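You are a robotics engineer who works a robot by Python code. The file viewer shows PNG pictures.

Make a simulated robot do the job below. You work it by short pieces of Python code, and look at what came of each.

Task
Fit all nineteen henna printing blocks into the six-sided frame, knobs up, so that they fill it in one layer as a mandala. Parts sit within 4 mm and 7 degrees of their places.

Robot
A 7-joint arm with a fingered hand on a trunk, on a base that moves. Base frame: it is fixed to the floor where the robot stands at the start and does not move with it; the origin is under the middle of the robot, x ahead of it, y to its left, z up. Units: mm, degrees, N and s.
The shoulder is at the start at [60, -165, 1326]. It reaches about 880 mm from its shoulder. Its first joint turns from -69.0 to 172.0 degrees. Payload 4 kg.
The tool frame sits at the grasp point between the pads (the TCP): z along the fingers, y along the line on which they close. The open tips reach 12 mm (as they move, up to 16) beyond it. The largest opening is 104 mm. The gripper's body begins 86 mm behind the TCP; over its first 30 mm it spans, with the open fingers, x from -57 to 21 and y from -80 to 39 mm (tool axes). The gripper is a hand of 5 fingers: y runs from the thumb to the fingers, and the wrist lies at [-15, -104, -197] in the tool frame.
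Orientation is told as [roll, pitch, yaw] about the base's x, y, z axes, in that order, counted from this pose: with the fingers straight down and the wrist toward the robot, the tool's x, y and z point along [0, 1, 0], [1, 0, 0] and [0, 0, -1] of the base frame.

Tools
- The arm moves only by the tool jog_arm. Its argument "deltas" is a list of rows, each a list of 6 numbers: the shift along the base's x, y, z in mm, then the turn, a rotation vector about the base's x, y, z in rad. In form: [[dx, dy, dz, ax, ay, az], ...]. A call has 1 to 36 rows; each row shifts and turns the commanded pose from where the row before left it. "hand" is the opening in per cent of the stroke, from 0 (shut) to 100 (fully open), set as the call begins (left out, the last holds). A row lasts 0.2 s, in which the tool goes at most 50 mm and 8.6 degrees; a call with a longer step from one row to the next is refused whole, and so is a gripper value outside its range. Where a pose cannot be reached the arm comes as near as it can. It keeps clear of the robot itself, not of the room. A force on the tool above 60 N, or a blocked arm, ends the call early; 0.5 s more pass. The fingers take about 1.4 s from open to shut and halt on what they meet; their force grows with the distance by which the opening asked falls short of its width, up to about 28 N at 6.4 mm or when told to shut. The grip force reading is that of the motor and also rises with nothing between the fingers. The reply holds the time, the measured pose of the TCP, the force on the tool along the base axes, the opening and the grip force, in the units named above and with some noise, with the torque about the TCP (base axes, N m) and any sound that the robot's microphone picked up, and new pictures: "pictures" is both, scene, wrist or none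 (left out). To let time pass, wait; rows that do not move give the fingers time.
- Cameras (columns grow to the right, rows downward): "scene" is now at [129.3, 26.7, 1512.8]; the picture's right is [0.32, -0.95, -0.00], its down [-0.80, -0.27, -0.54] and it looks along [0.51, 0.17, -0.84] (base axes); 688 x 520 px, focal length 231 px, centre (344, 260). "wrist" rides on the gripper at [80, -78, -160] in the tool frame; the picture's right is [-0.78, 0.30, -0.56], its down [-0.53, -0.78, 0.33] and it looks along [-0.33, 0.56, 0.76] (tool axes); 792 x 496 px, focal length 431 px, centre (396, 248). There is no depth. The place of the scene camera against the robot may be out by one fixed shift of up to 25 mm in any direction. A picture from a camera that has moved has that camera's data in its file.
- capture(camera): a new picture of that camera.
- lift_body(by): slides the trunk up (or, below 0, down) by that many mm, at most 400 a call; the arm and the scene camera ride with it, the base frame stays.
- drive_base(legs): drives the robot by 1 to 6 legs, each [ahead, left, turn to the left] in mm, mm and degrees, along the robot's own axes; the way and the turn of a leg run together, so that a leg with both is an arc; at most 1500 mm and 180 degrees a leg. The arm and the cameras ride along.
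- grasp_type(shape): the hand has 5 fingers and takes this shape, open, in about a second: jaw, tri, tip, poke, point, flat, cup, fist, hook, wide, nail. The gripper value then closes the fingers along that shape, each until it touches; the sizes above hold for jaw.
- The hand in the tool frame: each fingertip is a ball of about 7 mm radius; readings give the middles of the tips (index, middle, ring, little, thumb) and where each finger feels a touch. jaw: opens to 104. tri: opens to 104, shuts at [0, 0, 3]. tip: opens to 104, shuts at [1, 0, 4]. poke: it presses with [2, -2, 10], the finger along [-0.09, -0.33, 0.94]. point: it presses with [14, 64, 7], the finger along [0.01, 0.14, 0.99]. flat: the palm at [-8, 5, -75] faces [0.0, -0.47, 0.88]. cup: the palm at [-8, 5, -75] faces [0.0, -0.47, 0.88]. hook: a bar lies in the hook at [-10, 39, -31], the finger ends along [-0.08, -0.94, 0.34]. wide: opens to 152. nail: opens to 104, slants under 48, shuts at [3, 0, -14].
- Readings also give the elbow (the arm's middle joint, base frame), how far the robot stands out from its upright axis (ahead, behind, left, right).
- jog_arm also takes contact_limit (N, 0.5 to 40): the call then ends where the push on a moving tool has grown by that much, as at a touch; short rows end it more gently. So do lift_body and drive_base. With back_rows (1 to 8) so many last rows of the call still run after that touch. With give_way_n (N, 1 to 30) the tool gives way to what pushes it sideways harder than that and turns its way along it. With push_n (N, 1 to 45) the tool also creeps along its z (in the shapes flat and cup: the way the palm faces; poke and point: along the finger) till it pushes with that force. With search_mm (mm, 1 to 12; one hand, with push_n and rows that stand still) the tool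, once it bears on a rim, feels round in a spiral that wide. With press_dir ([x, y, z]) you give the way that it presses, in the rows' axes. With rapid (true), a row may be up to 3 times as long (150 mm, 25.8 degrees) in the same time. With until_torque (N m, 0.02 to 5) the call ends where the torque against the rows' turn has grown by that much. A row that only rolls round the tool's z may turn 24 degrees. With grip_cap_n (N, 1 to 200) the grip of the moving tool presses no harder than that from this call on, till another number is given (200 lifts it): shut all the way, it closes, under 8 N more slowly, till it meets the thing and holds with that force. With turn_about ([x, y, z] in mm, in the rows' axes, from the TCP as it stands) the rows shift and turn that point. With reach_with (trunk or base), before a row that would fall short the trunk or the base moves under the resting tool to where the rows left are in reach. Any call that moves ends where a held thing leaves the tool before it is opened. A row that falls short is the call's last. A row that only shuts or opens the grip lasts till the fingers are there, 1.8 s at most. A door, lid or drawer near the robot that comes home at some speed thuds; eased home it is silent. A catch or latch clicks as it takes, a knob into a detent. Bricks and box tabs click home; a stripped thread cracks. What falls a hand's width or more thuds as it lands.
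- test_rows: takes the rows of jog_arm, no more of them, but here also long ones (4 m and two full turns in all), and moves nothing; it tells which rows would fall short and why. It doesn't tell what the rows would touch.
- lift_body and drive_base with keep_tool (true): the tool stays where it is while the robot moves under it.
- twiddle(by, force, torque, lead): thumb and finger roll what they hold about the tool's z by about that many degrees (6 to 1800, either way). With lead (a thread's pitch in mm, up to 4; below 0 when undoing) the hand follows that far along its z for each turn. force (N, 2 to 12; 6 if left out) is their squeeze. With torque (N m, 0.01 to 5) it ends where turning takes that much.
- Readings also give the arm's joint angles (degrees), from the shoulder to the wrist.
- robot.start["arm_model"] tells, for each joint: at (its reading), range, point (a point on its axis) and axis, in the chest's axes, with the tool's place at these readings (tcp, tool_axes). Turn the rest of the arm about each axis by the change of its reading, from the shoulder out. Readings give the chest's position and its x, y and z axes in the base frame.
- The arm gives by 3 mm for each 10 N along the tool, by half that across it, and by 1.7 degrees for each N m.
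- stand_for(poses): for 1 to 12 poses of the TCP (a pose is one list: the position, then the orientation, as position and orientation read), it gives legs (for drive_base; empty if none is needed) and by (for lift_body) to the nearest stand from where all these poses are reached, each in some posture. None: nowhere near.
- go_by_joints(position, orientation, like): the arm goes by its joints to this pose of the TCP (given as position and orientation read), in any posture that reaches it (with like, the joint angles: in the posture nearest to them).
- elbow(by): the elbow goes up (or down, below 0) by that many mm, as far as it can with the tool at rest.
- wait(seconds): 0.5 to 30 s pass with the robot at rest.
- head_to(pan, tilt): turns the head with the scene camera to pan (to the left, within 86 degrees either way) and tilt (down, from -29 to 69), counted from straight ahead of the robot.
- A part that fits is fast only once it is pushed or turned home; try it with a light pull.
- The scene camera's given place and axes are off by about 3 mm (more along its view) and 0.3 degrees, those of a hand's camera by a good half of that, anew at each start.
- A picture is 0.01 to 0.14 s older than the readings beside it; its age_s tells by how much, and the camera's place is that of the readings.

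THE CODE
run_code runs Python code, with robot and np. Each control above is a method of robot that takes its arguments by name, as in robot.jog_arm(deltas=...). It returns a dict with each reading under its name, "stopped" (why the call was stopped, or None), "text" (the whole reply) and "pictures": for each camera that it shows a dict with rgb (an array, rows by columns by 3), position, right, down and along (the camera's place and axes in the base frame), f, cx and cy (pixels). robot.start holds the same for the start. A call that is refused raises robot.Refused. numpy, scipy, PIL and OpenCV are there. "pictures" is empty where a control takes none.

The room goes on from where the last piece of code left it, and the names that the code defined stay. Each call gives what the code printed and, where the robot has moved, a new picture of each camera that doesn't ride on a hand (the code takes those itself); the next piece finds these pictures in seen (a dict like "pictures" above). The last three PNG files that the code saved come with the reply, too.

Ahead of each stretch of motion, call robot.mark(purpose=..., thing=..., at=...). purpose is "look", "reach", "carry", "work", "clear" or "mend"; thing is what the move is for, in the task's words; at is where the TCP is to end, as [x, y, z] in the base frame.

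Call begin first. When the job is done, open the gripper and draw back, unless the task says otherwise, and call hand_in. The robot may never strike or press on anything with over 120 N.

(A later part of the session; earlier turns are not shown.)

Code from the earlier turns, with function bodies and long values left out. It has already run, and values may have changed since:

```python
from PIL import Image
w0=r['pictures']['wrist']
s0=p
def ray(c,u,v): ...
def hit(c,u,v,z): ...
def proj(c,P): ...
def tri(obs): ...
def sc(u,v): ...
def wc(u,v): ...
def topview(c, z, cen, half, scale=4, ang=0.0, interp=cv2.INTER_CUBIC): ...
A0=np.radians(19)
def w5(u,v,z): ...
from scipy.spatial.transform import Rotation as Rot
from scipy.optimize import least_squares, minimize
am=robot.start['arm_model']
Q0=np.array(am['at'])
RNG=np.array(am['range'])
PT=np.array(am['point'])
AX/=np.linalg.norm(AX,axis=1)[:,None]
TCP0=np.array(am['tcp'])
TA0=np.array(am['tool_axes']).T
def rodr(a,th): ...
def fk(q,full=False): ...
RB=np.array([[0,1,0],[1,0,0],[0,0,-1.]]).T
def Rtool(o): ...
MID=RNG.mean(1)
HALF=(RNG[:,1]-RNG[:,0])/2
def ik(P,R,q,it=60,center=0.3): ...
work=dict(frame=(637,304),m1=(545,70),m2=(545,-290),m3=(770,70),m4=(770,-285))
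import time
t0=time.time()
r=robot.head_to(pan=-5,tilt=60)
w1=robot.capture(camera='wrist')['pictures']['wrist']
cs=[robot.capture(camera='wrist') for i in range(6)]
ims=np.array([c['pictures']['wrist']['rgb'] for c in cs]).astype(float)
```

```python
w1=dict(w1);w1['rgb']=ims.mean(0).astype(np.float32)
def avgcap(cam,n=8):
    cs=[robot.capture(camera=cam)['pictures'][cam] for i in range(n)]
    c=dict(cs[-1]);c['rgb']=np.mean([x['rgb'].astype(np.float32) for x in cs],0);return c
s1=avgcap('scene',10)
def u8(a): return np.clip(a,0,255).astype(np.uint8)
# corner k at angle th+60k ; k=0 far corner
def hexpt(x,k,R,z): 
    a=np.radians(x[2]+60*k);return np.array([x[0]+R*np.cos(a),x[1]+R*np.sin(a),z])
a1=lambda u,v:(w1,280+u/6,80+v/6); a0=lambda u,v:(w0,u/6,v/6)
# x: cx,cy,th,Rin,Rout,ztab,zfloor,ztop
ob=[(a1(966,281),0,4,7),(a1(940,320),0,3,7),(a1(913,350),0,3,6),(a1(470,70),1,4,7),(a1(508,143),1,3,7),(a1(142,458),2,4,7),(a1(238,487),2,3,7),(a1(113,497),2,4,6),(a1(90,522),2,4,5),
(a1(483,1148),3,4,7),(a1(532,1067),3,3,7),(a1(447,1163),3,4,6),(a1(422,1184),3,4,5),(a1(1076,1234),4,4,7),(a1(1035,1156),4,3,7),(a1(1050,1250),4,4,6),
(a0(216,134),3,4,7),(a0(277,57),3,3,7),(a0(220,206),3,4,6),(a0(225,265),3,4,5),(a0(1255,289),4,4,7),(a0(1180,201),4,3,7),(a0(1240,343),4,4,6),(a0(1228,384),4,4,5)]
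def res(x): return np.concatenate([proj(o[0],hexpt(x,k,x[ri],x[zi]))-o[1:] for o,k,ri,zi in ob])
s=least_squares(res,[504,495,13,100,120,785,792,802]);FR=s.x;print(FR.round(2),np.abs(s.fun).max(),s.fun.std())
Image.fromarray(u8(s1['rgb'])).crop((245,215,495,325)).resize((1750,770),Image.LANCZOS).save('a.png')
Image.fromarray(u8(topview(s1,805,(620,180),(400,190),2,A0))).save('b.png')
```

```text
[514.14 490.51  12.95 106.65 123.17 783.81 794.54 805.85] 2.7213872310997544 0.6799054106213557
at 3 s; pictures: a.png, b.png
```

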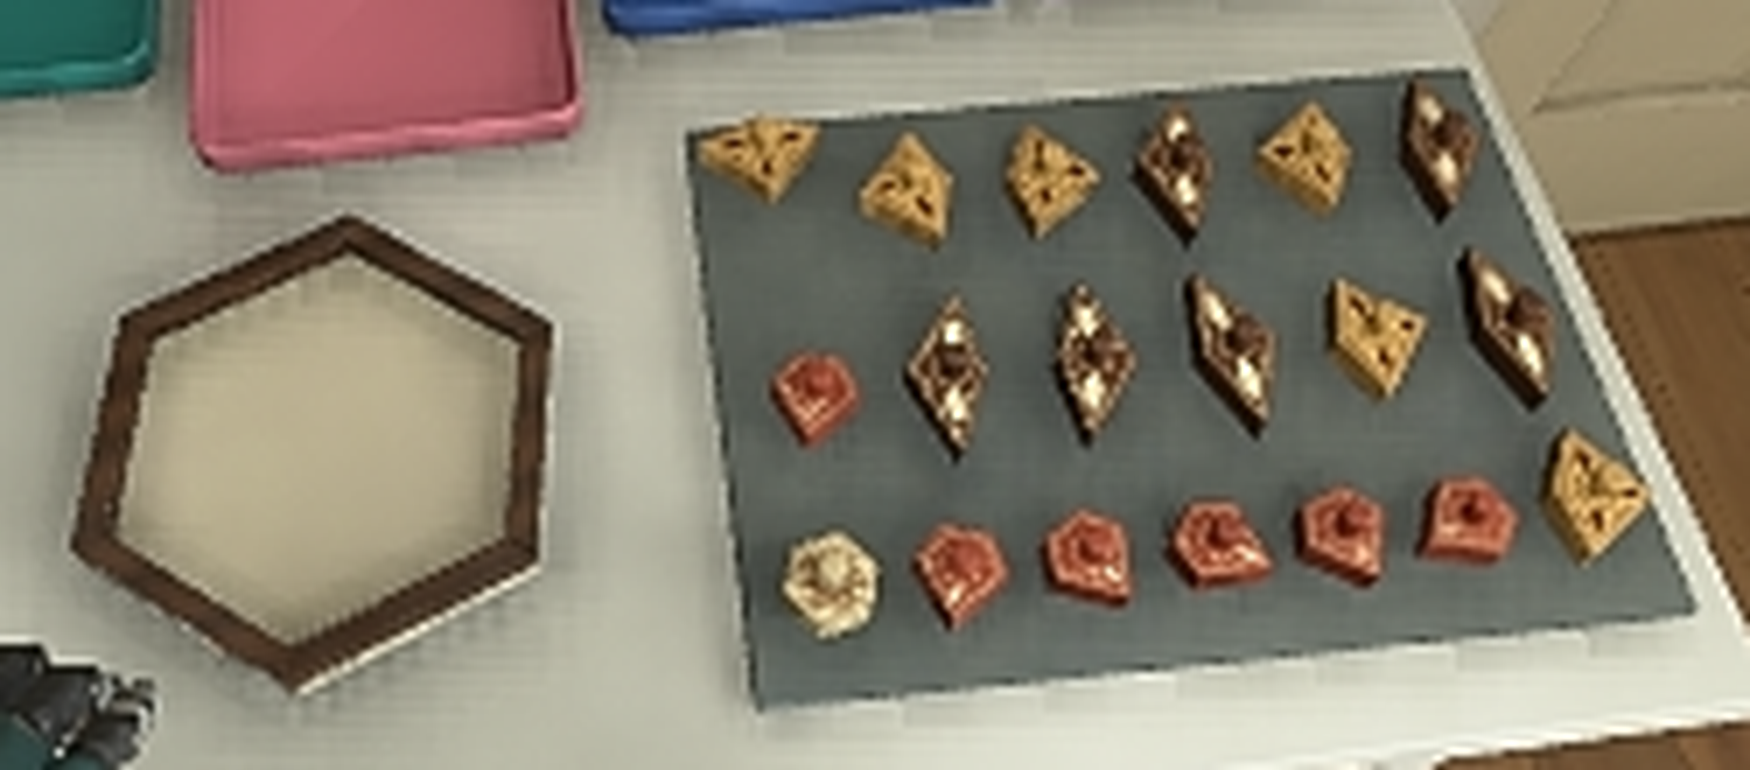

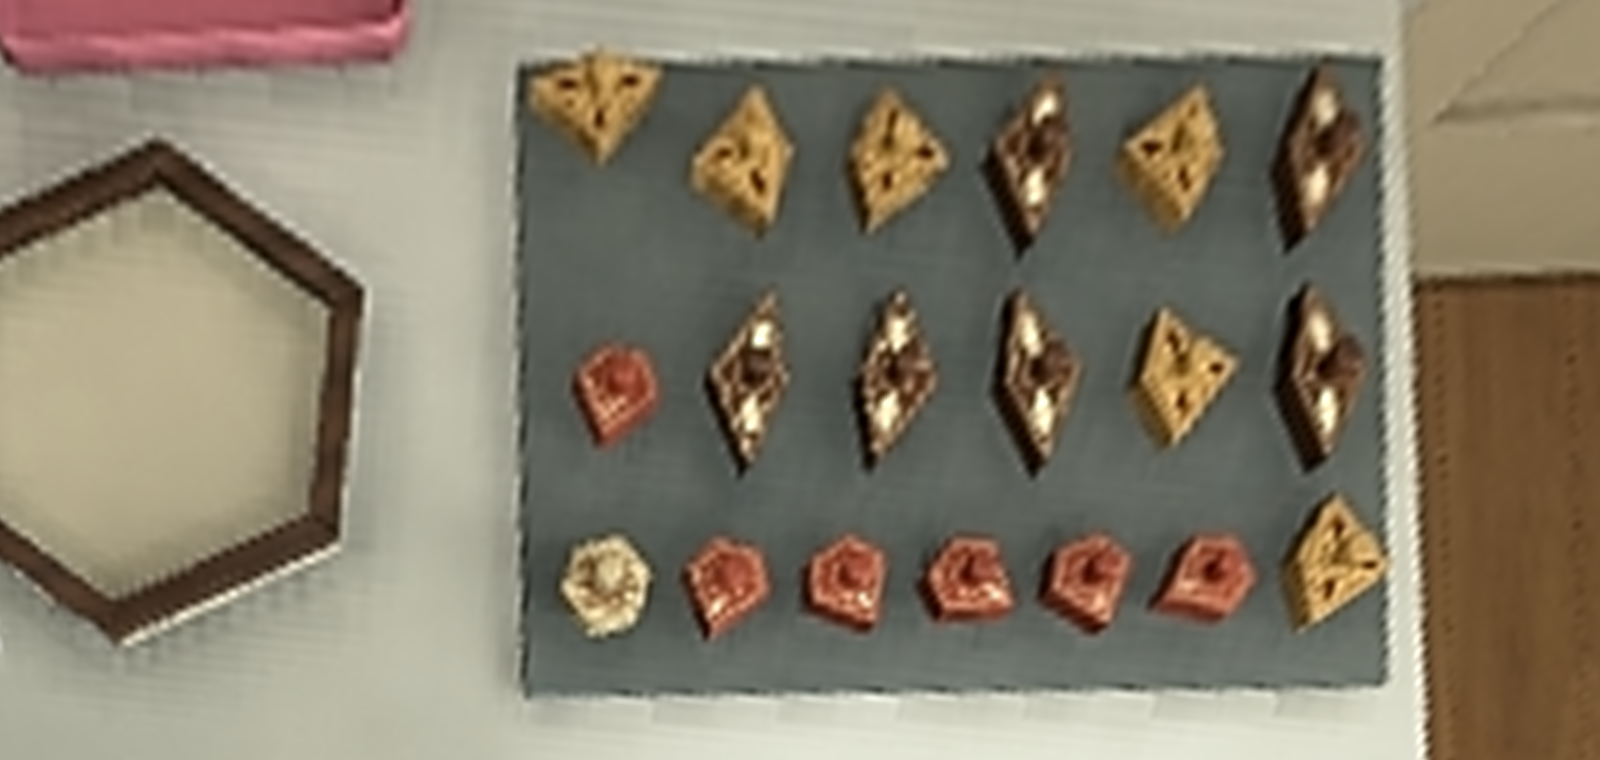

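```python
src=r'''
import numpy as np, cv2
from scipy.spatial.transform import Rotation as Rot
from scipy.optimize import least_squares
from scipy.ndimage import map_coordinates
from PIL import Image, ImageDraw
def pol(r,a): a=np.radians(a); return np.array([r*np.cos(a),r*np.sin(a)])
def inset(V,d):
    n=len(V);E=np.roll(V,-1,0)-V;N=np.c_[E[:,1],-E[:,0]];N/=np.linalg.norm(N,axis=1)[:,None]
    c=(N*V).sum(1)-d;Np=np.roll(N,1,0);cp=np.roll(c,1)
    det=Np[:,0]*N[:,1]-Np[:,1]*N[:,0]
    return np.c_[(cp*N[:,1]-c*Np[:,1])/det,(Np[:,0]*c-N[:,0]*cp)/det]
def centroid(V):
    W=np.roll(V,-1,0);cr=V[:,0]*W[:,1]-V[:,1]*W[:,0]
    return ((V+W)*cr[:,None]).sum(0)/(3*cr.sum())
def cell(G,t):
    R,r2,r1,r0=G['R'],G['r2'],G['r1'],G['r0'];a=R*np.cos(np.pi/6)
    if t=='H': return np.array([pol(r0,30+60*k) for k in range(6)])
    if t=='P': return np.array([pol(r2,0),pol(r1,30),pol(r0,30),pol(r0,-30),pol(r1,-30)])
    if t=='Y': return np.array([pol(a,0),pol(r2,30),pol(r1,0),pol(r2,-30)])
    if t=='D': return np.array([pol(R,0),pol(a,30),pol(r2,0),pol(a,-30)])
_sc={}
def shape(G,t):
    key=(t,G['R'],G['r2'],G['r1'],G['r0'],G['g'],G['k'+t])
    if key not in _sc:
        if len(_sc)>2000:_sc.clear()
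        V=inset(cell(G,t),G['g']/2);c=centroid(V)+[G['k'+t],0];_sc[key]=(V-c,c[0])
    return _sc[key]
def Rz(a): a=np.radians(a);c,s=np.cos(a),np.sin(a);return np.array([[c,-s,0],[s,c,0],[0,0,1.]])
def bpose(G,n):
    # pose of the bottom centre (under the knob)
    z=G[G['on_'+n]] if G['on_'+n] else G[n+'.z']
    R=Rz(G[n+'.a'])
    if not G['on_'+n]: R=Rot.from_rotvec(np.radians([G[n+'.rx'],G[n+'.ry'],0])).as_matrix()@R
    return R,np.array([G[n+'.x'],G[n+'.y'],z])
def verts(G,n):
    if n=='F':
        a=np.radians(G['F.a']+60*np.arange(6));U=np.c_[np.cos(a),np.sin(a)];c=np.array([G['F.x'],G['F.y']])
        return np.vstack([np.c_[c+U*G[r],np.full(6,G[z])] for r,z in (('Ri','zt'),('Ro','zt'),('Ri','zf'),('Ro','zf'),('Ro','z0'))])
    V,_=shape(G,n[0]);R,t=bpose(G,n);m=len(V)
    L=np.vstack([np.c_[V,np.full(m,G['h'])],np.c_[V,np.zeros(m)],[[0,0,G['h']+G['hk']],[0,0,G['h']]]])
    return L@R.T+t
def prism(V,z0,z1,R=np.eye(3),t=np.zeros(3)):
    E=np.roll(V,-1,0)-V;N=np.c_[E[:,1],-E[:,0]];N/=np.linalg.norm(N,axis=1)[:,None]
    A=np.vstack([np.c_[N,np.zeros(len(V))],[0,0,1],[0,0,-1]]);b=np.r_[(N*V).sum(1),z1,-z0]
    A=A@R.T;return A,b+A@t
def solids(G,names):
    S=[]
    for n in names:
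        if n=='F':
            P=verts(G,'F')[:,:2]
            for k in range(6):
                j=(k+1)%6;S.append(('F',0)+prism(np.array([P[k],P[6+k],P[6+j],P[j]]),G['z0'],G['zt']))
        else:
            V,_=shape(G,n[0]);R,t=bpose(G,n)
            S.append((n,0)+prism(V,0,G['h'],R,t))
            S.append((n,1)+prism(np.array([pol(G['rk'],30*k) for k in range(12)]),G['h'],G['h']+G['hk'],R,t))
    return S
def occl(S,C,P,own,grow):
    o=np.zeros(len(P),bool);D=C-P
    for n,kn,A,b in S:
        if n==own[0] and kn==own[1]:
            if n!='F': continue
            gr=-0.3
        else: gr=grow if (kn or own[1]) else own[2]
        num=(b+gr)[None]-P@A.T;den=D@A.T
        with np.errstate(divide='ignore',invalid='ignore'): tt=num/den
        lo=np.where(den<0,tt,0).max(1);hi=np.where(den>0,tt,1).min(1)
        o|=(np.maximum(lo,0)<np.minimum(hi,1))
    return o
def campose(G,c):
    R=np.array([c['right'],c['down'],c['along']]).T;u,_,v=np.linalg.svd(R);R=u@v
    k=c['kind'];i=c['id']
    d=np.array([G.get(k+'.'+s,0.) for s in ('tx','ty','tz','rx','ry','rz')])
    e=np.array([G.get(i+'.'+s,0.) for s in ('tx','ty','tz','rx','ry','rz')])
    R2=Rot.from_rotvec(np.radians(e[3:])).as_matrix()@R@Rot.from_rotvec(np.radians(d[3:])).as_matrix()
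    return R2,c['position']+R@d[:3]+e[:3],c['f']*(1+G.get(k+'.f',0.)/100),G.get(k+'.k1',0.)/100
def pj(cp,c,P):
    R,C,f,k1=cp;X=(P-C)@R;x=X[...,:2]/X[...,2:]
    return x*(1+k1*(x*x).sum(-1,keepdims=True))*f+[c['cx'],c['cy']]
def cfix(G,c):
    R,C,f,_=campose(G,c);d=dict(c);d.update(position=C,right=R[:,0],down=R[:,1],along=R[:,2],f=f);return d
def edgelist(G,n,C):
    W=verts(G,n);L=[]
    if n=='F':
        for k in range(6):
            j=(k+1)%6;m=(W[k]+W[j])/2;o=m-[G['F.x'],G['F.y'],m[2]];o/=np.linalg.norm(o)
            inner=(C-m)@o<0;outer=(C-(W[6+k]+W[6+j])/2)@o>0
            L.append((12+k,12+j,'b') if inner else (k,j,'s'))
            L.append((18+k,18+j,'b') if outer else (6+k,6+j,'s'))
        return W,L
    m=(len(W)-2)//2;up=W[-2]-W[-1];fr=[]
    for k in range(m):
        j=(k+1)%m;o=np.cross(W[j]-W[k],up);o/=np.linalg.norm(o);d=C-(W[k]+W[j])/2;fr.append(o@d/np.linalg.norm(d))
    for k in range(m):
        j=(k+1)%m
        if fr[k]>0.12: L+=[(m+k,m+j,'b'),(k,j,'t')]
        elif fr[k]<0.0: L.append((k,j,'s'))
        if fr[k]*fr[k-1]<0 and max(fr[k],fr[k-1])>0.12: L.append((k,m+k,'v'))
    return W,L
def knobpts(G,n,C,par):
    # par rows: (kind,val); 0: rim at angle val from the far side, 1/2: sides at height fraction val
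    R,t=bpose(G,n);up=R[:,2];top=t+up*(G['h']+G['hk']);a=top-C;a-=up*(a@up);a/=np.linalg.norm(a);b=np.cross(up,a)
    k=par[:,0];v=par[:,1];r=G['rk'];rr=r-G['kb']
    rim=top+rr*(np.cos(v)[:,None]*a+np.sin(v)[:,None]*b);trim=-np.sin(v)[:,None]*a+np.cos(v)[:,None]*b
    sd=top-up*(v*G['hk'])[:,None]+r*np.where(k==1,1,-1)[:,None]*b
    return np.where((k==0)[:,None],rim,sd),np.where((k==0)[:,None],trim,up)
KP=np.array([(0,v) for v in np.radians(np.arange(-72,73,18))]+[(s,v) for s in (1,2) for v in (.15,.25,.35,.45,.55)])
def findedge(c,uv,tg,rng,sig=None):
    nr=np.c_[tg[:,1],-tg[:,0]];ss=np.arange(-rng-1,rng+1.01,0.25)
    pr=0
    for a in (-1.5,-.75,0,.75,1.5):
        Q=uv[:,None]+nr[:,None]*ss[None,:,None]+a*tg[:,None]-0.5
        pr=pr+cv2.remap(c['rgb'],Q[...,0].astype(np.float32),Q[...,1].astype(np.float32),cv2.INTER_CUBIC,borderMode=cv2.BORDER_REPLICATE)/5
    g=np.linalg.norm(pr[:,4:]-pr[:,:-4],axis=2);s2=ss[2:-2]
    pk=np.zeros_like(g,bool);pk[:,1:-1]=(g[:,1:-1]>=g[:,:-2])&(g[:,1:-1]>g[:,2:])
    sc=np.sqrt(g)*pk*np.exp(-.5*(s2/(sig or rng*.7))**2);i=np.clip(sc.argmax(1),1,g.shape[1]-2);r=np.arange(len(uv))
    a,b,d=g[r,i-1],g[r,i],g[r,i+1];off=np.clip(.5*(a-d)/np.minimum(a-2*b+d,-1e-6),-1,1)
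    return uv+nr*(s2[i]+.25*off)[:,None],b*(sc.max(1)>0)
def measure(G,c,names,scene,rng=3,kinds='bstvk',step=3.,thr=10):
    cp=campose(G,c);C=cp[1];S=solids(G,scene);H,Wd=c['rgb'].shape[:2];out=[]
    def okf(uv):
        ok=(uv[:,0]>5)&(uv[:,0]<Wd-5)&(uv[:,1]>5)&(uv[:,1]<H-5)
        if c.get('mask') is not None: ok&=~c['mask'][np.clip(uv[:,1].astype(int),0,H-1),np.clip(uv[:,0].astype(int),0,Wd-1)]
        return ok
    for n in names:
        W,L=edgelist(G,n,C)
        if ((W-C)@cp[0][:,2]).min()<30: continue
        U=pj(cp,c,W);I=[];J=[];T=[];K=[]
        for i,j,k in L:
            if k not in kinds and n!='F': continue
            ln=np.linalg.norm(U[j]-U[i]);m=int((ln-6)/step)
            if m<1 or ln>3000: continue
            t=(3+(np.arange(m)+.5)*(ln-6)/m)/ln;I+=[i]*m;J+=[j]*m;T+=list(t);K+=[k]*m
        if I:
            I,J,T,K=map(np.array,(I,J,T,K));P=W[I]+(W[J]-W[I])*T[:,None];uv=pj(cp,c,P);tg=U[J]-U[I];tg/=np.linalg.norm(tg,axis=1)[:,None]
            ok=okf(uv)
            if ok.any(): ok[ok]=~occl(S,C,P[ok],(n,0,0.4),1.5)
            if ok.any():
                q,gm=findedge(c,uv[ok],tg[ok],rng);g=gm>thr
                if g.any(): out.append(dict(c=c,n=n,I=I[ok][g],J=J[ok][g],T=T[ok][g],K=K[ok][g],q=q[g],w=np.minimum(1,gm[g]/30)))
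        if n!='F' and 'k' in kinds:
            P,Tn=knobpts(G,n,C,KP);uv=pj(cp,c,P);tg=pj(cp,c,P+Tn*.5)-uv;tg/=np.linalg.norm(tg,axis=1)[:,None];ok=okf(uv)
            if ok.any(): ok[ok]=~occl([s for s in S if s[0]!=n],C,P[ok],(n,1,0),1.)
            if ok.any():
                q,gm=findedge(c,uv[ok],tg[ok],rng);g=gm>thr
                if g.any(): out.append(dict(c=c,n=n,par=KP[ok][g],q=q[g],w=.6*np.minimum(1,gm[g]/30)))
    return out
def resid1(G,o,cp):
    if 'par' in o: P,Tn=knobpts(G,o['n'],cp[1],o['par'])
    else:
        W=verts(G,o['n']);Tn=W[o['J']]-W[o['I']];P=W[o['I']]+Tn*o['T'][:,None];Tn=Tn/np.linalg.norm(Tn,axis=1)[:,None]
    uv=pj(cp,o['c'],P);tg=pj(cp,o['c'],P+Tn*.5)-uv;tg/=np.linalg.norm(tg,axis=1)[:,None];d=o['q']-uv
    return d[:,0]*tg[:,1]-d[:,1]*tg[:,0]
def solve(G,obs,free,prior={},it=3,fs=0.5,sigma=1.0):
    G=dict(G);idx=np.cumsum([0]+[len(o['q']) for o in obs]);w=np.concatenate([o['w']*o['c'].get('wt',1.) for o in obs])/sigma
    cams={o['c']['id']:o['c'] for o in obs}
    def dep(k,o):
        if '.' not in k: return True
        p=k.split('.')[0];return p in (o['n'],o['c']['id'],o['c']['kind'])
    for k in free: G.setdefault(k,0.)
    for _ in range(it):
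        cps={i:campose(G,c) for i,c in cams.items()}
        r=np.concatenate([resid1(G,o,cps[o['c']['id']]) for o in obs]);Jm=np.zeros((len(r),len(free)))
        for a,k in enumerate(free):
            G2=dict(G);G2[k]+=0.01;p=k.split('.')[0]
            cp2={i:(campose(G2,c) if p in(i,c['kind']) else cps[i]) for i,c in cams.items()}
            for b,o in enumerate(obs):
                if dep(k,o): Jm[idx[b]:idx[b+1],a]=(resid1(G2,o,cp2[o['c']['id']])-r[idx[b]:idx[b+1]])/0.01
        pw=np.array([1/prior[k][1]**2 if k in prior else 1e-3 for k in free]);pr=np.array([G[k]-prior[k][0] if k in prior else 0 for k in free])
        dx=np.zeros(len(free))
        for _2 in range(6):
            rr=r+Jm@dx;ww=w**2/(1+(rr/fs)**2)
            Hs=Jm.T@(Jm*ww[:,None])+np.diag(pw);dx=-np.linalg.solve(Hs,Jm.T@(ww*r)+pw*pr)
        for k,d in zip(free,dx): G[k]=float(G[k]+d)
    rr=r+Jm@dx
    return G,dict(r=rr,sd=dict(zip(free,np.sqrt(np.diag(np.linalg.inv(Hs))))),med=np.median(np.abs(rr)),inl=(np.abs(rr)<.7).mean(),n=len(rr),idx=idx)
def overlay(G,c,names,box=None,s=4,obs=None):
    H,W=c['rgb'].shape[:2];box=box or (0,0,W,H);cp=campose(G,c)
    im=Image.fromarray(np.clip(c['rgb'],0,255).astype(np.uint8)).crop(box);im=im.resize((int(im.width*s),int(im.height*s)),Image.BICUBIC);d=ImageDraw.Draw(im)
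    f=lambda u:tuple((u-box[:2])*s)
    for n in names:
        Wv,L=edgelist(G,n,cp[1])
        if ((Wv-cp[1])@cp[0][:,2]).min()<30: continue
        U=pj(cp,c,Wv)
        for i,j,k in L: d.line([f(U[i]),f(U[j])],fill=(0,255,255),width=1)
        if n!='F':
            P,_=knobpts(G,n,cp[1],KP);K=pj(cp,c,P);d.line([f(u) for u in K[:9]],fill=(0,255,0));d.line([f(u) for u in K[9:14]],fill=(0,255,0));d.line([f(u) for u in K[14:]],fill=(0,255,0))
    for o in obs or []:
        if o['c'] is c:
            for q in o['q']: x,y=f(q);d.ellipse((x-1,y-1,x+1,y+1),fill=(255,0,255))
    return im
'''
open('vis.py','w').write(src);exec(src)
for c,k,i in ((w0,'W','w0'),(w1,'W','w1'),(s0,'S','s0'),(s1,'S','s1')): c['kind']=k;c['id']=i;c['rgb']=c['rgb'].astype(np.float32)
def mkmask(poly,shp,s=1):
    m=np.zeros(shp,np.uint8);cv2.fillPoly(m,[(np.array(poly)/s).astype(np.int32)],1);return m>0
mj=mkmask([(780,440),(820,390),(880,368),(1000,330),(1100,325),(1584,680),(1584,992),(615,992),(680,830),(800,750),(880,600),(990,560),(830,510)],(496,792),2)
w0['mask']=mj;w1['mask']=mj
G={'R':105.,'r2':64.,'r1':43.,'r0':23.,'g':1.5,'kH':0.,'kP':0.,'kY':0.,'kD':0.,'h':20.,'hk':22.,'rk':7.,'kb':0.5,'zm':788.,
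 'F.x':514.1,'F.y':490.5,'F.a':12.95,'Ri':106.6,'Ro':123.2,'z0':783.8,'zf':794.5,'zt':805.8}
# rough places from the rectified scene picture (pixel, direction relative to the picture's up)
rough={'H0':(606,583,0),'P1':(616,387,172),'P2':(727,582,165),'P3':(850,578,-150),'P4':(968,577,-130),'P5':(1088,578,-162),'P6':(1208,573,122),
'Y1':(598,98,182),'Y2':(750,160,100),'Y3':(893,158,-88),'Y4':(1180,152,82),'Y5':(1183,372,-82),'Y6':(1335,560,-98),
'D1':(752,375,85),'D2':(900,373,-98),'D3':(1040,373,-80),'D4':(1323,368,-88),'D5':(1035,155,82),'D6':(1322,152,-95)}
nv=np.array([np.cos(A0),np.sin(A0)]);rv=np.array([np.sin(A0),-np.cos(A0)])
for n,(u,v,a) in rough.items():
    P=np.array([620,180])+rv*(u/2-400)+nv*(190-v/2);G[n+'.x'],G[n+'.y'],G[n+'.a']=P[0],P[1],a+19.;G['on_'+n]='zm'
BL=list(rough);ALL=BL+['F']
overlay(G,w0,BL,(280,0,580,210),5).save('a.png');overlay(G,s1,ALL,(245,215,495,325),7).save('b.png')
```

```text
at 3 s; pictures: a.png, b.png
```

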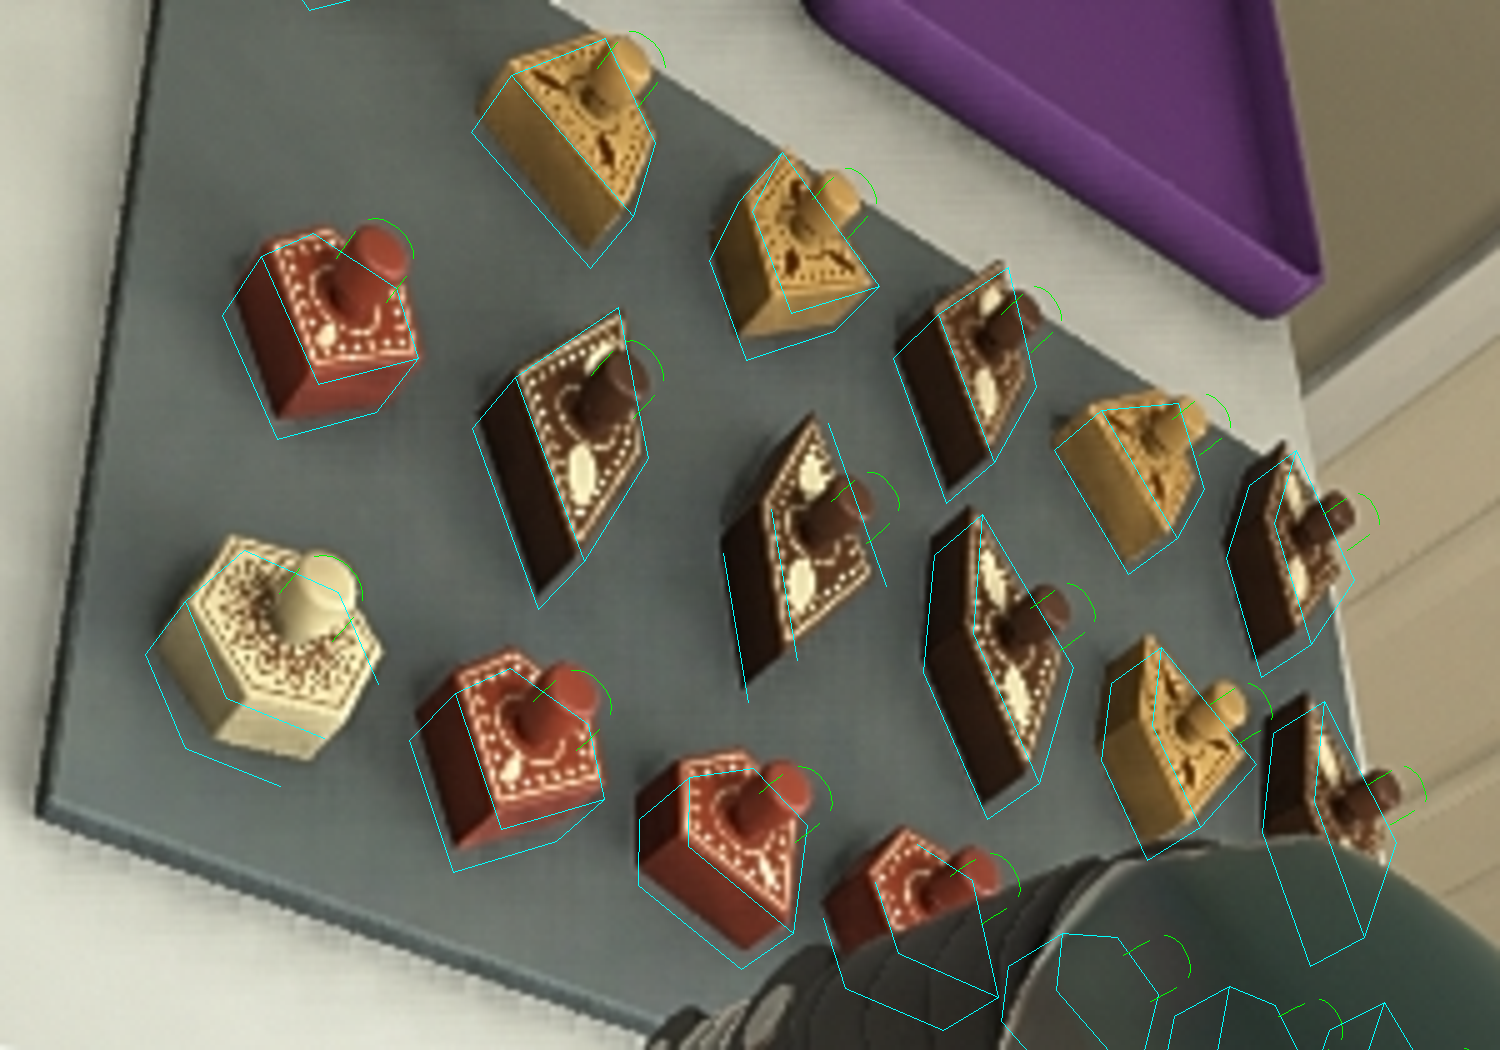

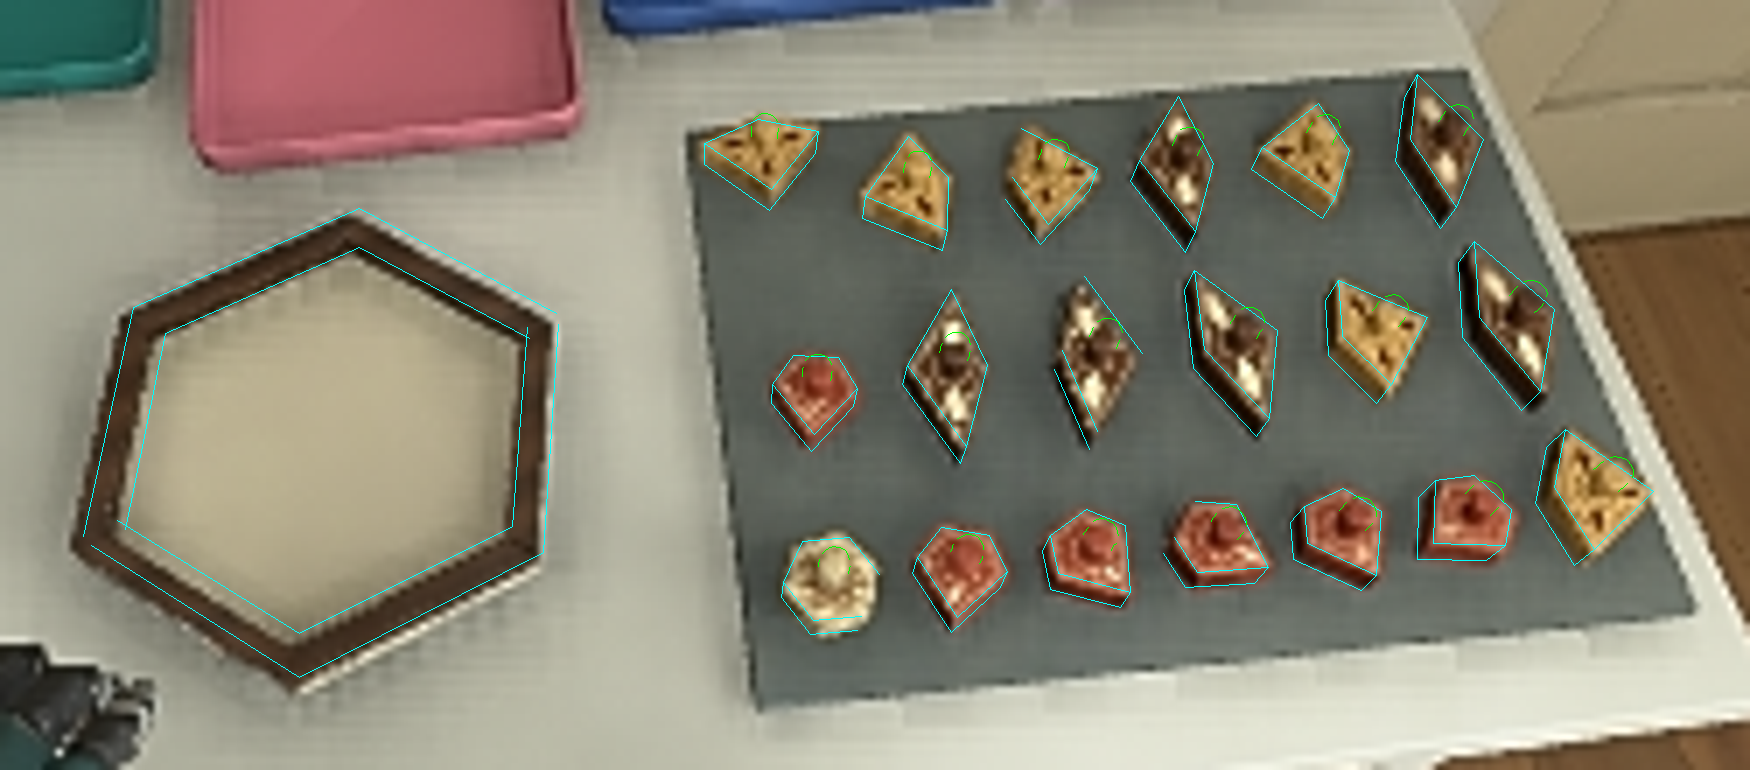

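```python
D6=('tx','ty','tz','rx','ry','rz')
def campri(k,t,r): return {f'{k}.{s}':(0,t if s[0]=='t' else r) for s in D6}
for n in BL: G[n+'.x']+=3.5;G[n+'.y']+=3.5
G['H0.a']+=-14;G['hk']=19.;G['h']=18.5
G['s1.tx']=3.;G['s1.ty']=-3.
G.update({'R':104.,'r2':63.,'r1':43.,'r0':23.})
poseP=lambda ns:[n+s for n in ns for s in('.x','.y','.a')]
vis0=[n for n in BL if n not in('P5','P6','Y6','Y1')]
s1['wt']=.7;s0['wt']=.4
for it,rg in enumerate((4,3,3,2,2,1.5)):
    obs=measure(G,w0,vis0+['F'],ALL,rg,'bsvk',2.)+measure(G,w1,['F'],ALL,rg)+measure(G,s1,ALL,ALL,min(rg,2),'bs',1.)
    pri={**campri('W',1.5,.15),**campri('S',10,.3),**campri('w0',.5,.08),**campri('w1',.5,.08),**campri('s1',1,.1)}
    pri.update({k:(G[k],6) for k in poseP(BL)});pri['g']=(1.5,.1)
    free=list(pri)+['F.x','F.y','F.a','Ri','Ro','zf','zt','zm']+(['h','hk','rk','R','r2','r1','r0'] if it>0 else [])
    G,inf=solve(G,obs,free,pri,it=2,fs=1 if it<3 else .5)
    print(inf['med'],inf['inl'],inf['n'])
print({k:round(v,2) for k,v in G.items() if not k.startswith('on_')})
overlay(G,w0,BL,(280,0,580,210),5,obs).save('a.png');overlay(G,s1,ALL,(245,215,495,325),7).save('b.png')
```

```text
0.20290382472953888 0.7977190876350541 1666
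0.12314609656781478 0.9318181818181818 1672
0.12718459286567957 0.9401408450704225 1704
0.11130945412930132 0.9467836257309942 1710
0.11016041293511211 0.9480443666082895 1713
0.1108867386727379 0.9590643274853801 1710
{'R': 106.36, 'r2': 67.33, 'r1': 43.62, 'r0': 22.87, 'g': 1.5, 'kH': 0.0, 'kP': 0.0, 'kY': 0.0, 'kD': 0.0, 'h': 16.81, 'hk': 18.17, 'rk': 6.86, 'kb': 0.5, 'zm': 789.86, 'F.x': 514.66, 'F.y': 490.82, 'F.a': 13.09, 'Ri': 106.36, 'Ro': 123.28, 'z0': 783.8, 'zf': 793.84, 'zt': 805.65, 'H0.x': 498.76, 'H0.y': 239.4, 'H0.a': 5.76, 'P1.x': 592.24, 'P1.y': 265.6, 'P1.a': 186.06, 'P2.x': 519.06, 'P2.y': 182.8, 'P2.a': 181.6, 'P3.x': 539.35, 'P3.y': 126.63, 'P3.a': -128.87, 'P4.x': 559.64, 'P4.y': 69.75, 'P4.a': -109.27, 'P5.x': 580.96, 'P5.y': 18.55, 'P5.a': -143.14, 'P6.x': 600.8, 'P6.y': -42.55, 'P6.a': 139.83, 'Y1.x': 733.82, 'Y1.y': 317.59, 'Y1.a': 199.18, 'Y2.x': 721.92, 'Y2.y': 240.84, 'Y2.a': 115.56, 'Y3.x': 746.02, 'Y3.y': 173.96, 'Y3.a': -77.34, 'Y4.x': 792.48, 'Y4.y': 40.79, 'Y4.a': 103.35, 'Y5.x': 688.93, 'Y5.y': 3.7, 'Y5.a': -63.41, 'Y6.x': 633.06, 'Y6.y': -92.74, 'Y6.a': -77.18, 'D1.x': 618.12, 'D1.y': 204.04, 'D1.a': 100.78, 'D2.x': 642.67, 'D2.y': 137.29, 'D2.a': -79.03, 'D3.x': 664.86, 'D3.y': 70.43, 'D3.a': -60.91, 'D4.x': 711.73, 'D4.y': -62.4, 'D4.a': -64.92, 'D5.x': 769.05, 'D5.y': 107.33, 'D5.a': 100.8, 'D6.x': 816.13, 'D6.y': -26.13, 'D6.a': -76.94, 's1.tx': 0.09, 's1.ty': 0.01, 'W.tx': -0.17, 'W.ty': -0.19, 'W.tz': -0.27, 'W.rx': 0.02, 'W.ry': 0.06, 'W.rz': 0.04, 'S.tx': 1.05, 'S.ty': -3.46, 'S.tz': 11.18, 'S.rx': 0.04, 'S.ry': 0.06, 'S.rz': -0.01, 'w0.tx': 0.1, 'w0.ty': -0.03, 'w0.tz': 0.15, 'w0.rx': 0.0, 'w0.ry': -0.03, 'w0.rz': -0.02, 'w1.tx': -0.12, 'w1.ty': 0.03, 'w1.tz': -0.13, 'w1.rx': -0.01, 'w1.ry': 0.01, 'w1.rz': 0.01, 's1.tz': -0.08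, 's1.rx': -0.01, 's1.ry': -0.01, 's1.rz': -0.0}
at 3 s; pictures: a.png, b.png
```

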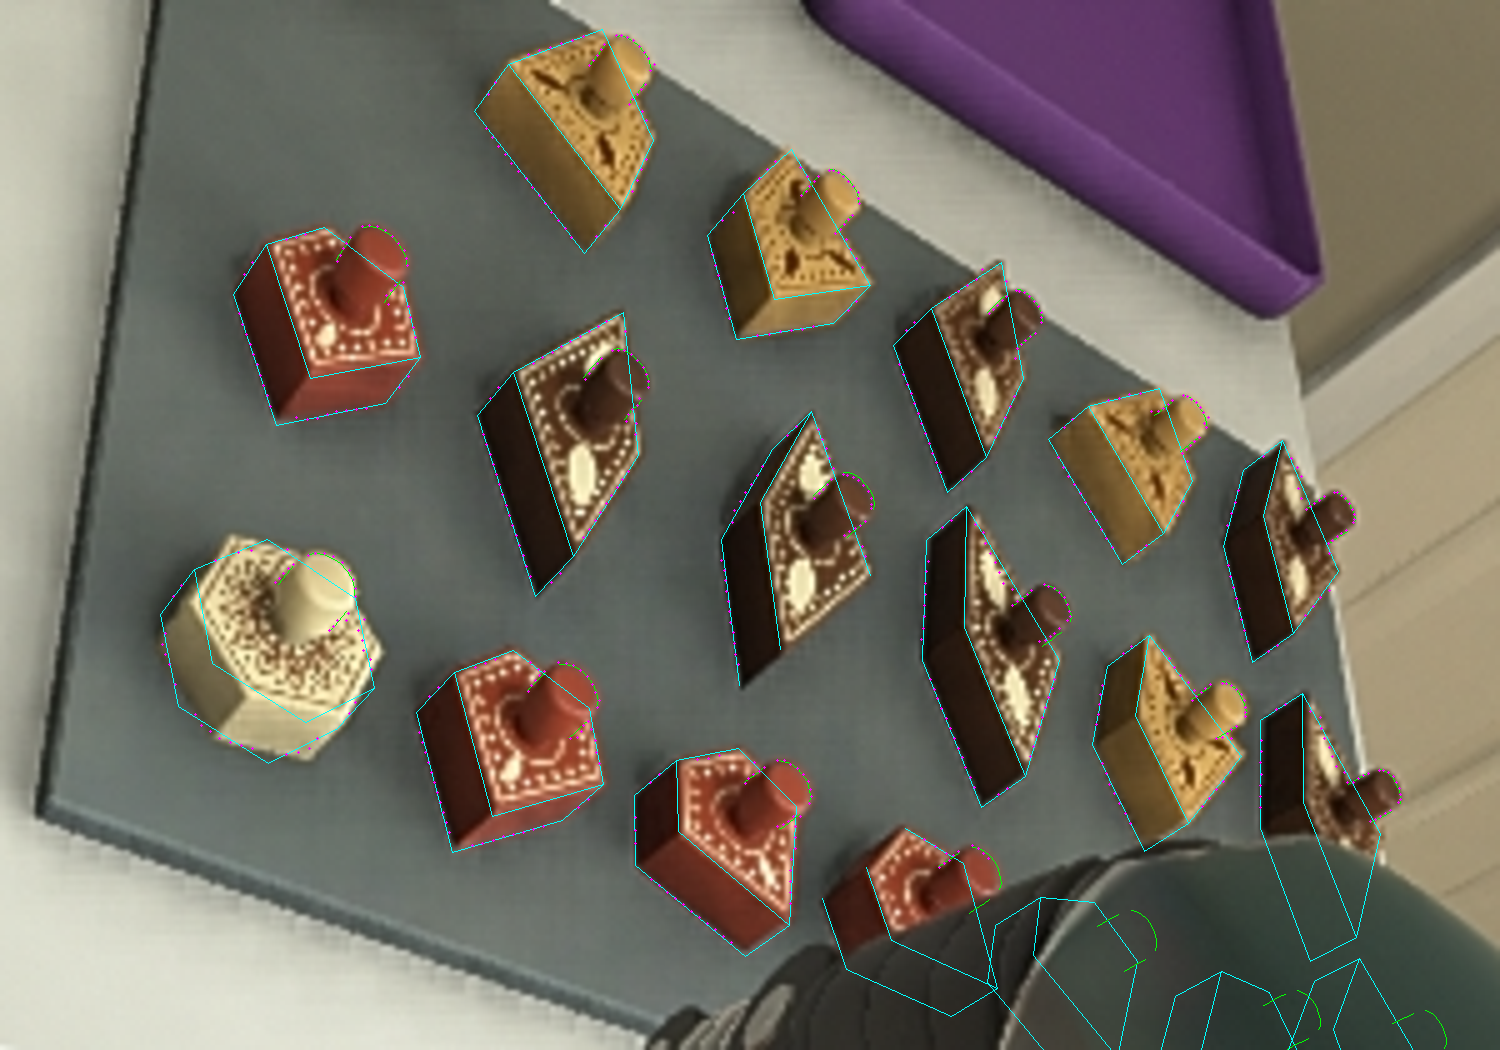

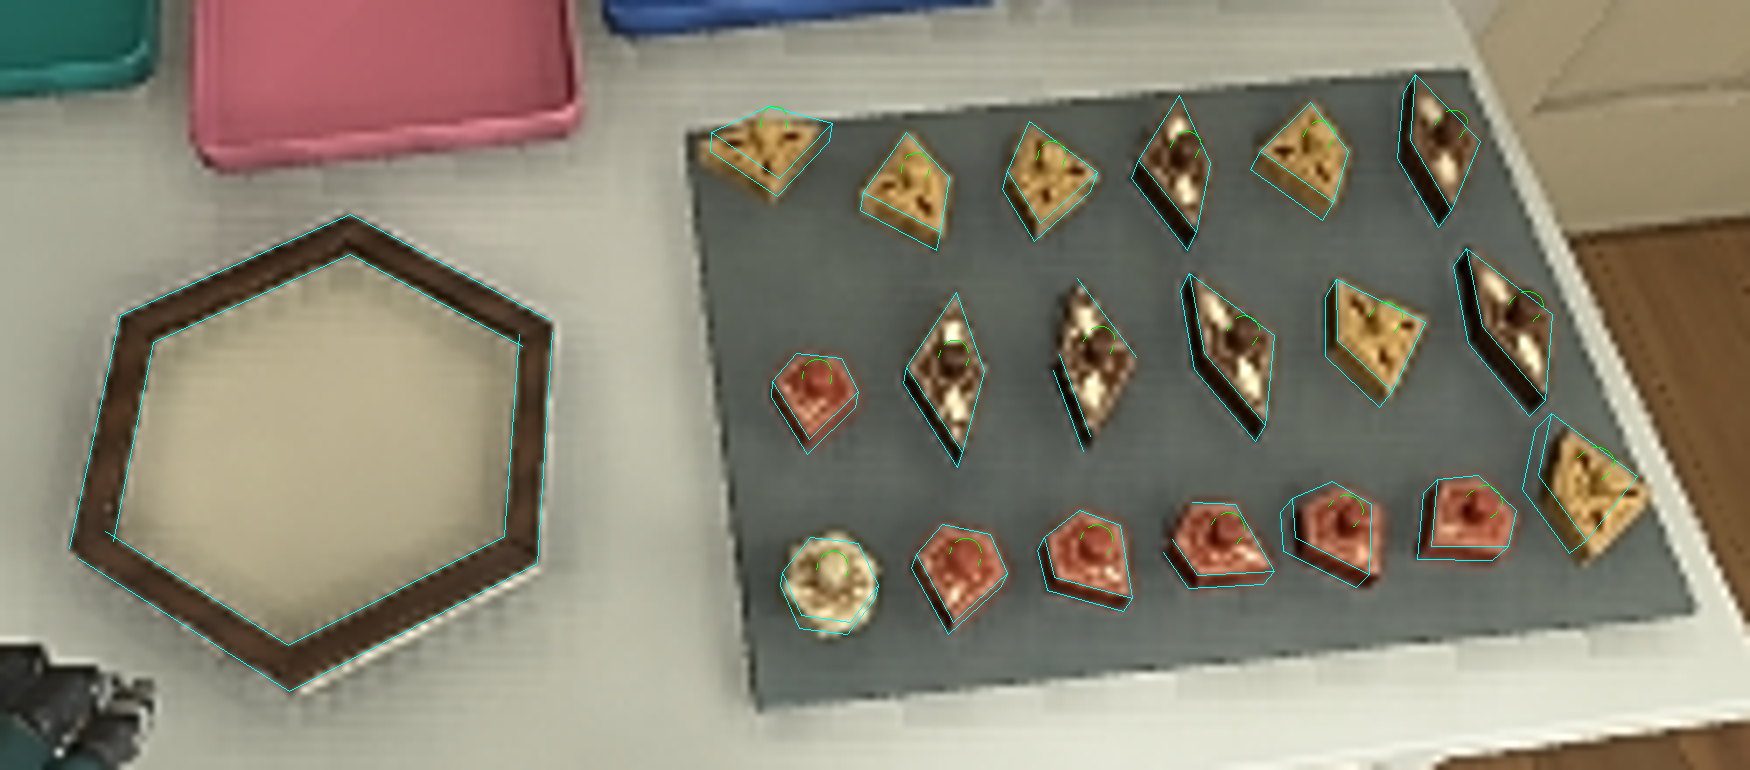

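```python
G['H0.a']+=28
def pix2(c,u,v,z): return hit(cfix(G,c),u,v,z)
for n,(u,v) in dict(Y1=(760,147),Y6=(1595,490),P5=(1345,528),P6=(1472,517)).items():
    P=pix2(s1,245+u/7,215+v/7,807);G[n+'.x'],G[n+'.y']=P[:2]
for it,rg in enumerate((3,2,2,1.5,1.5)):
    obs=measure(G,w0,vis0+['F'],ALL,rg,'bsvk',2.)+measure(G,w1,['F'],ALL,rg)+measure(G,s1,ALL,ALL,1.5,'bs',1.)
    pri={**campri('W',1.5,.15),**campri('S',10,.3),**campri('w0',.5,.08),**campri('w1',.5,.08),**campri('s1',1,.1)}
    pri.update({k:(G[k],2) for k in poseP(BL)});pri['g']=(1.5,2)
    free=list(pri)+['F.x','F.y','F.a','Ri','Ro','zf','zt','zm']+(['h','hk','rk','R','r2','r1','r0'] if it>0 else [])
    G,inf=solve(G,obs,free,pri,it=2,fs=.5)
    print(inf['med'],inf['inl'],inf['n'])
GS=['R','r2','r1','r0','g','kH','kP','kY','kD','h','hk','rk','zm','F.x','F.y','F.a','Ri','Ro','zf','zt']
def show(ks): print({k:round(G.get(k,0),2) for k in ks})
show(GS)
for n in BL: print(n,[round(G[k],1) for k in poseP([n])])
overlay(G,w0,BL,(280,0,580,210),5,obs).save('a.png');overlay(G,s1,ALL,(245,215,495,325),7).save('b.png')
for t in 'HPYD': print(t,shape(G,t)[1],shape(G,t)[0].round(1).tolist())
```

```text
0.10587456150137659 0.9503504672897196 1712
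0.10804170272711228 0.9604190919674039 1718
0.1056079533731951 0.9587209302325581 1720
0.10624299856368967 0.9628123184195235 1721
0.10698643750075247 0.9616724738675958 1722
{'R': 108.94, 'r2': 69.11, 'r1': 44.76, 'r0': 24.21, 'g': 2.32, 'kH': 0.0, 'kP': 0.0, 'kY': 0.0, 'kD': 0.0, 'h': 16.87, 'hk': 18.08, 'rk': 6.84, 'zm': 789.95, 'F.x': 514.5, 'F.y': 490.77, 'F.a': 13.09, 'Ri': 106.33, 'Ro': 123.26, 'zf': 793.92, 'zt': 805.72}
H0 [499.5, 239.6, 32.3]
P1 [592.0, 265.7, 186.1]
P2 [518.8, 182.8, 181.6]
P3 [539.2, 126.7, -128.9]
P4 [559.3, 69.9, -109.0]
P5 [579.8, 14.3, -143.1]
P6 [600.3, -42.3, 139.6]
Y1 [727.7, 322.2, 199.0]
Y2 [721.8, 240.8, 115.3]
Y3 [746.0, 174.0, -77.7]
Y4 [792.4, 40.8, 103.2]
Y5 [688.8, 3.8, -63.5]
Y6 [626.0, -99.0, -78.1]
D1 [617.9, 204.1, 100.8]
D2 [642.4, 137.3, -79.0]
D3 [664.7, 70.5, -60.9]
D4 [711.5, -62.3, -64.9]
D5 [768.9, 107.4, 100.8]
D6 [816.0, -26.0, -77.0]
H -1.3390055581429026e-15 [[19.8, 11.4], [0.0, 22.9], [-19.8, 11.4], [-19.8, -11.4], [-0.0, -22.9], [19.8, -11.4]]
P 40.14876480798548 [[27.0, -0.0], [-1.5, 21.0], [-18.0, 11.4], [-18.0, -11.4], [-1.5, -21.0]]
Y 66.31943683541952 [[26.4, 0.0], [-6.1, 32.5], [-20.3, 0.0], [-6.1, -32.5]]
D 86.66962789895113 [[20.9, -0.0], [-4.6, 44.2], [-16.4, 0.0], [-4.6, -44.2]]
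at 3 s; pictures: a.png, b.png
```

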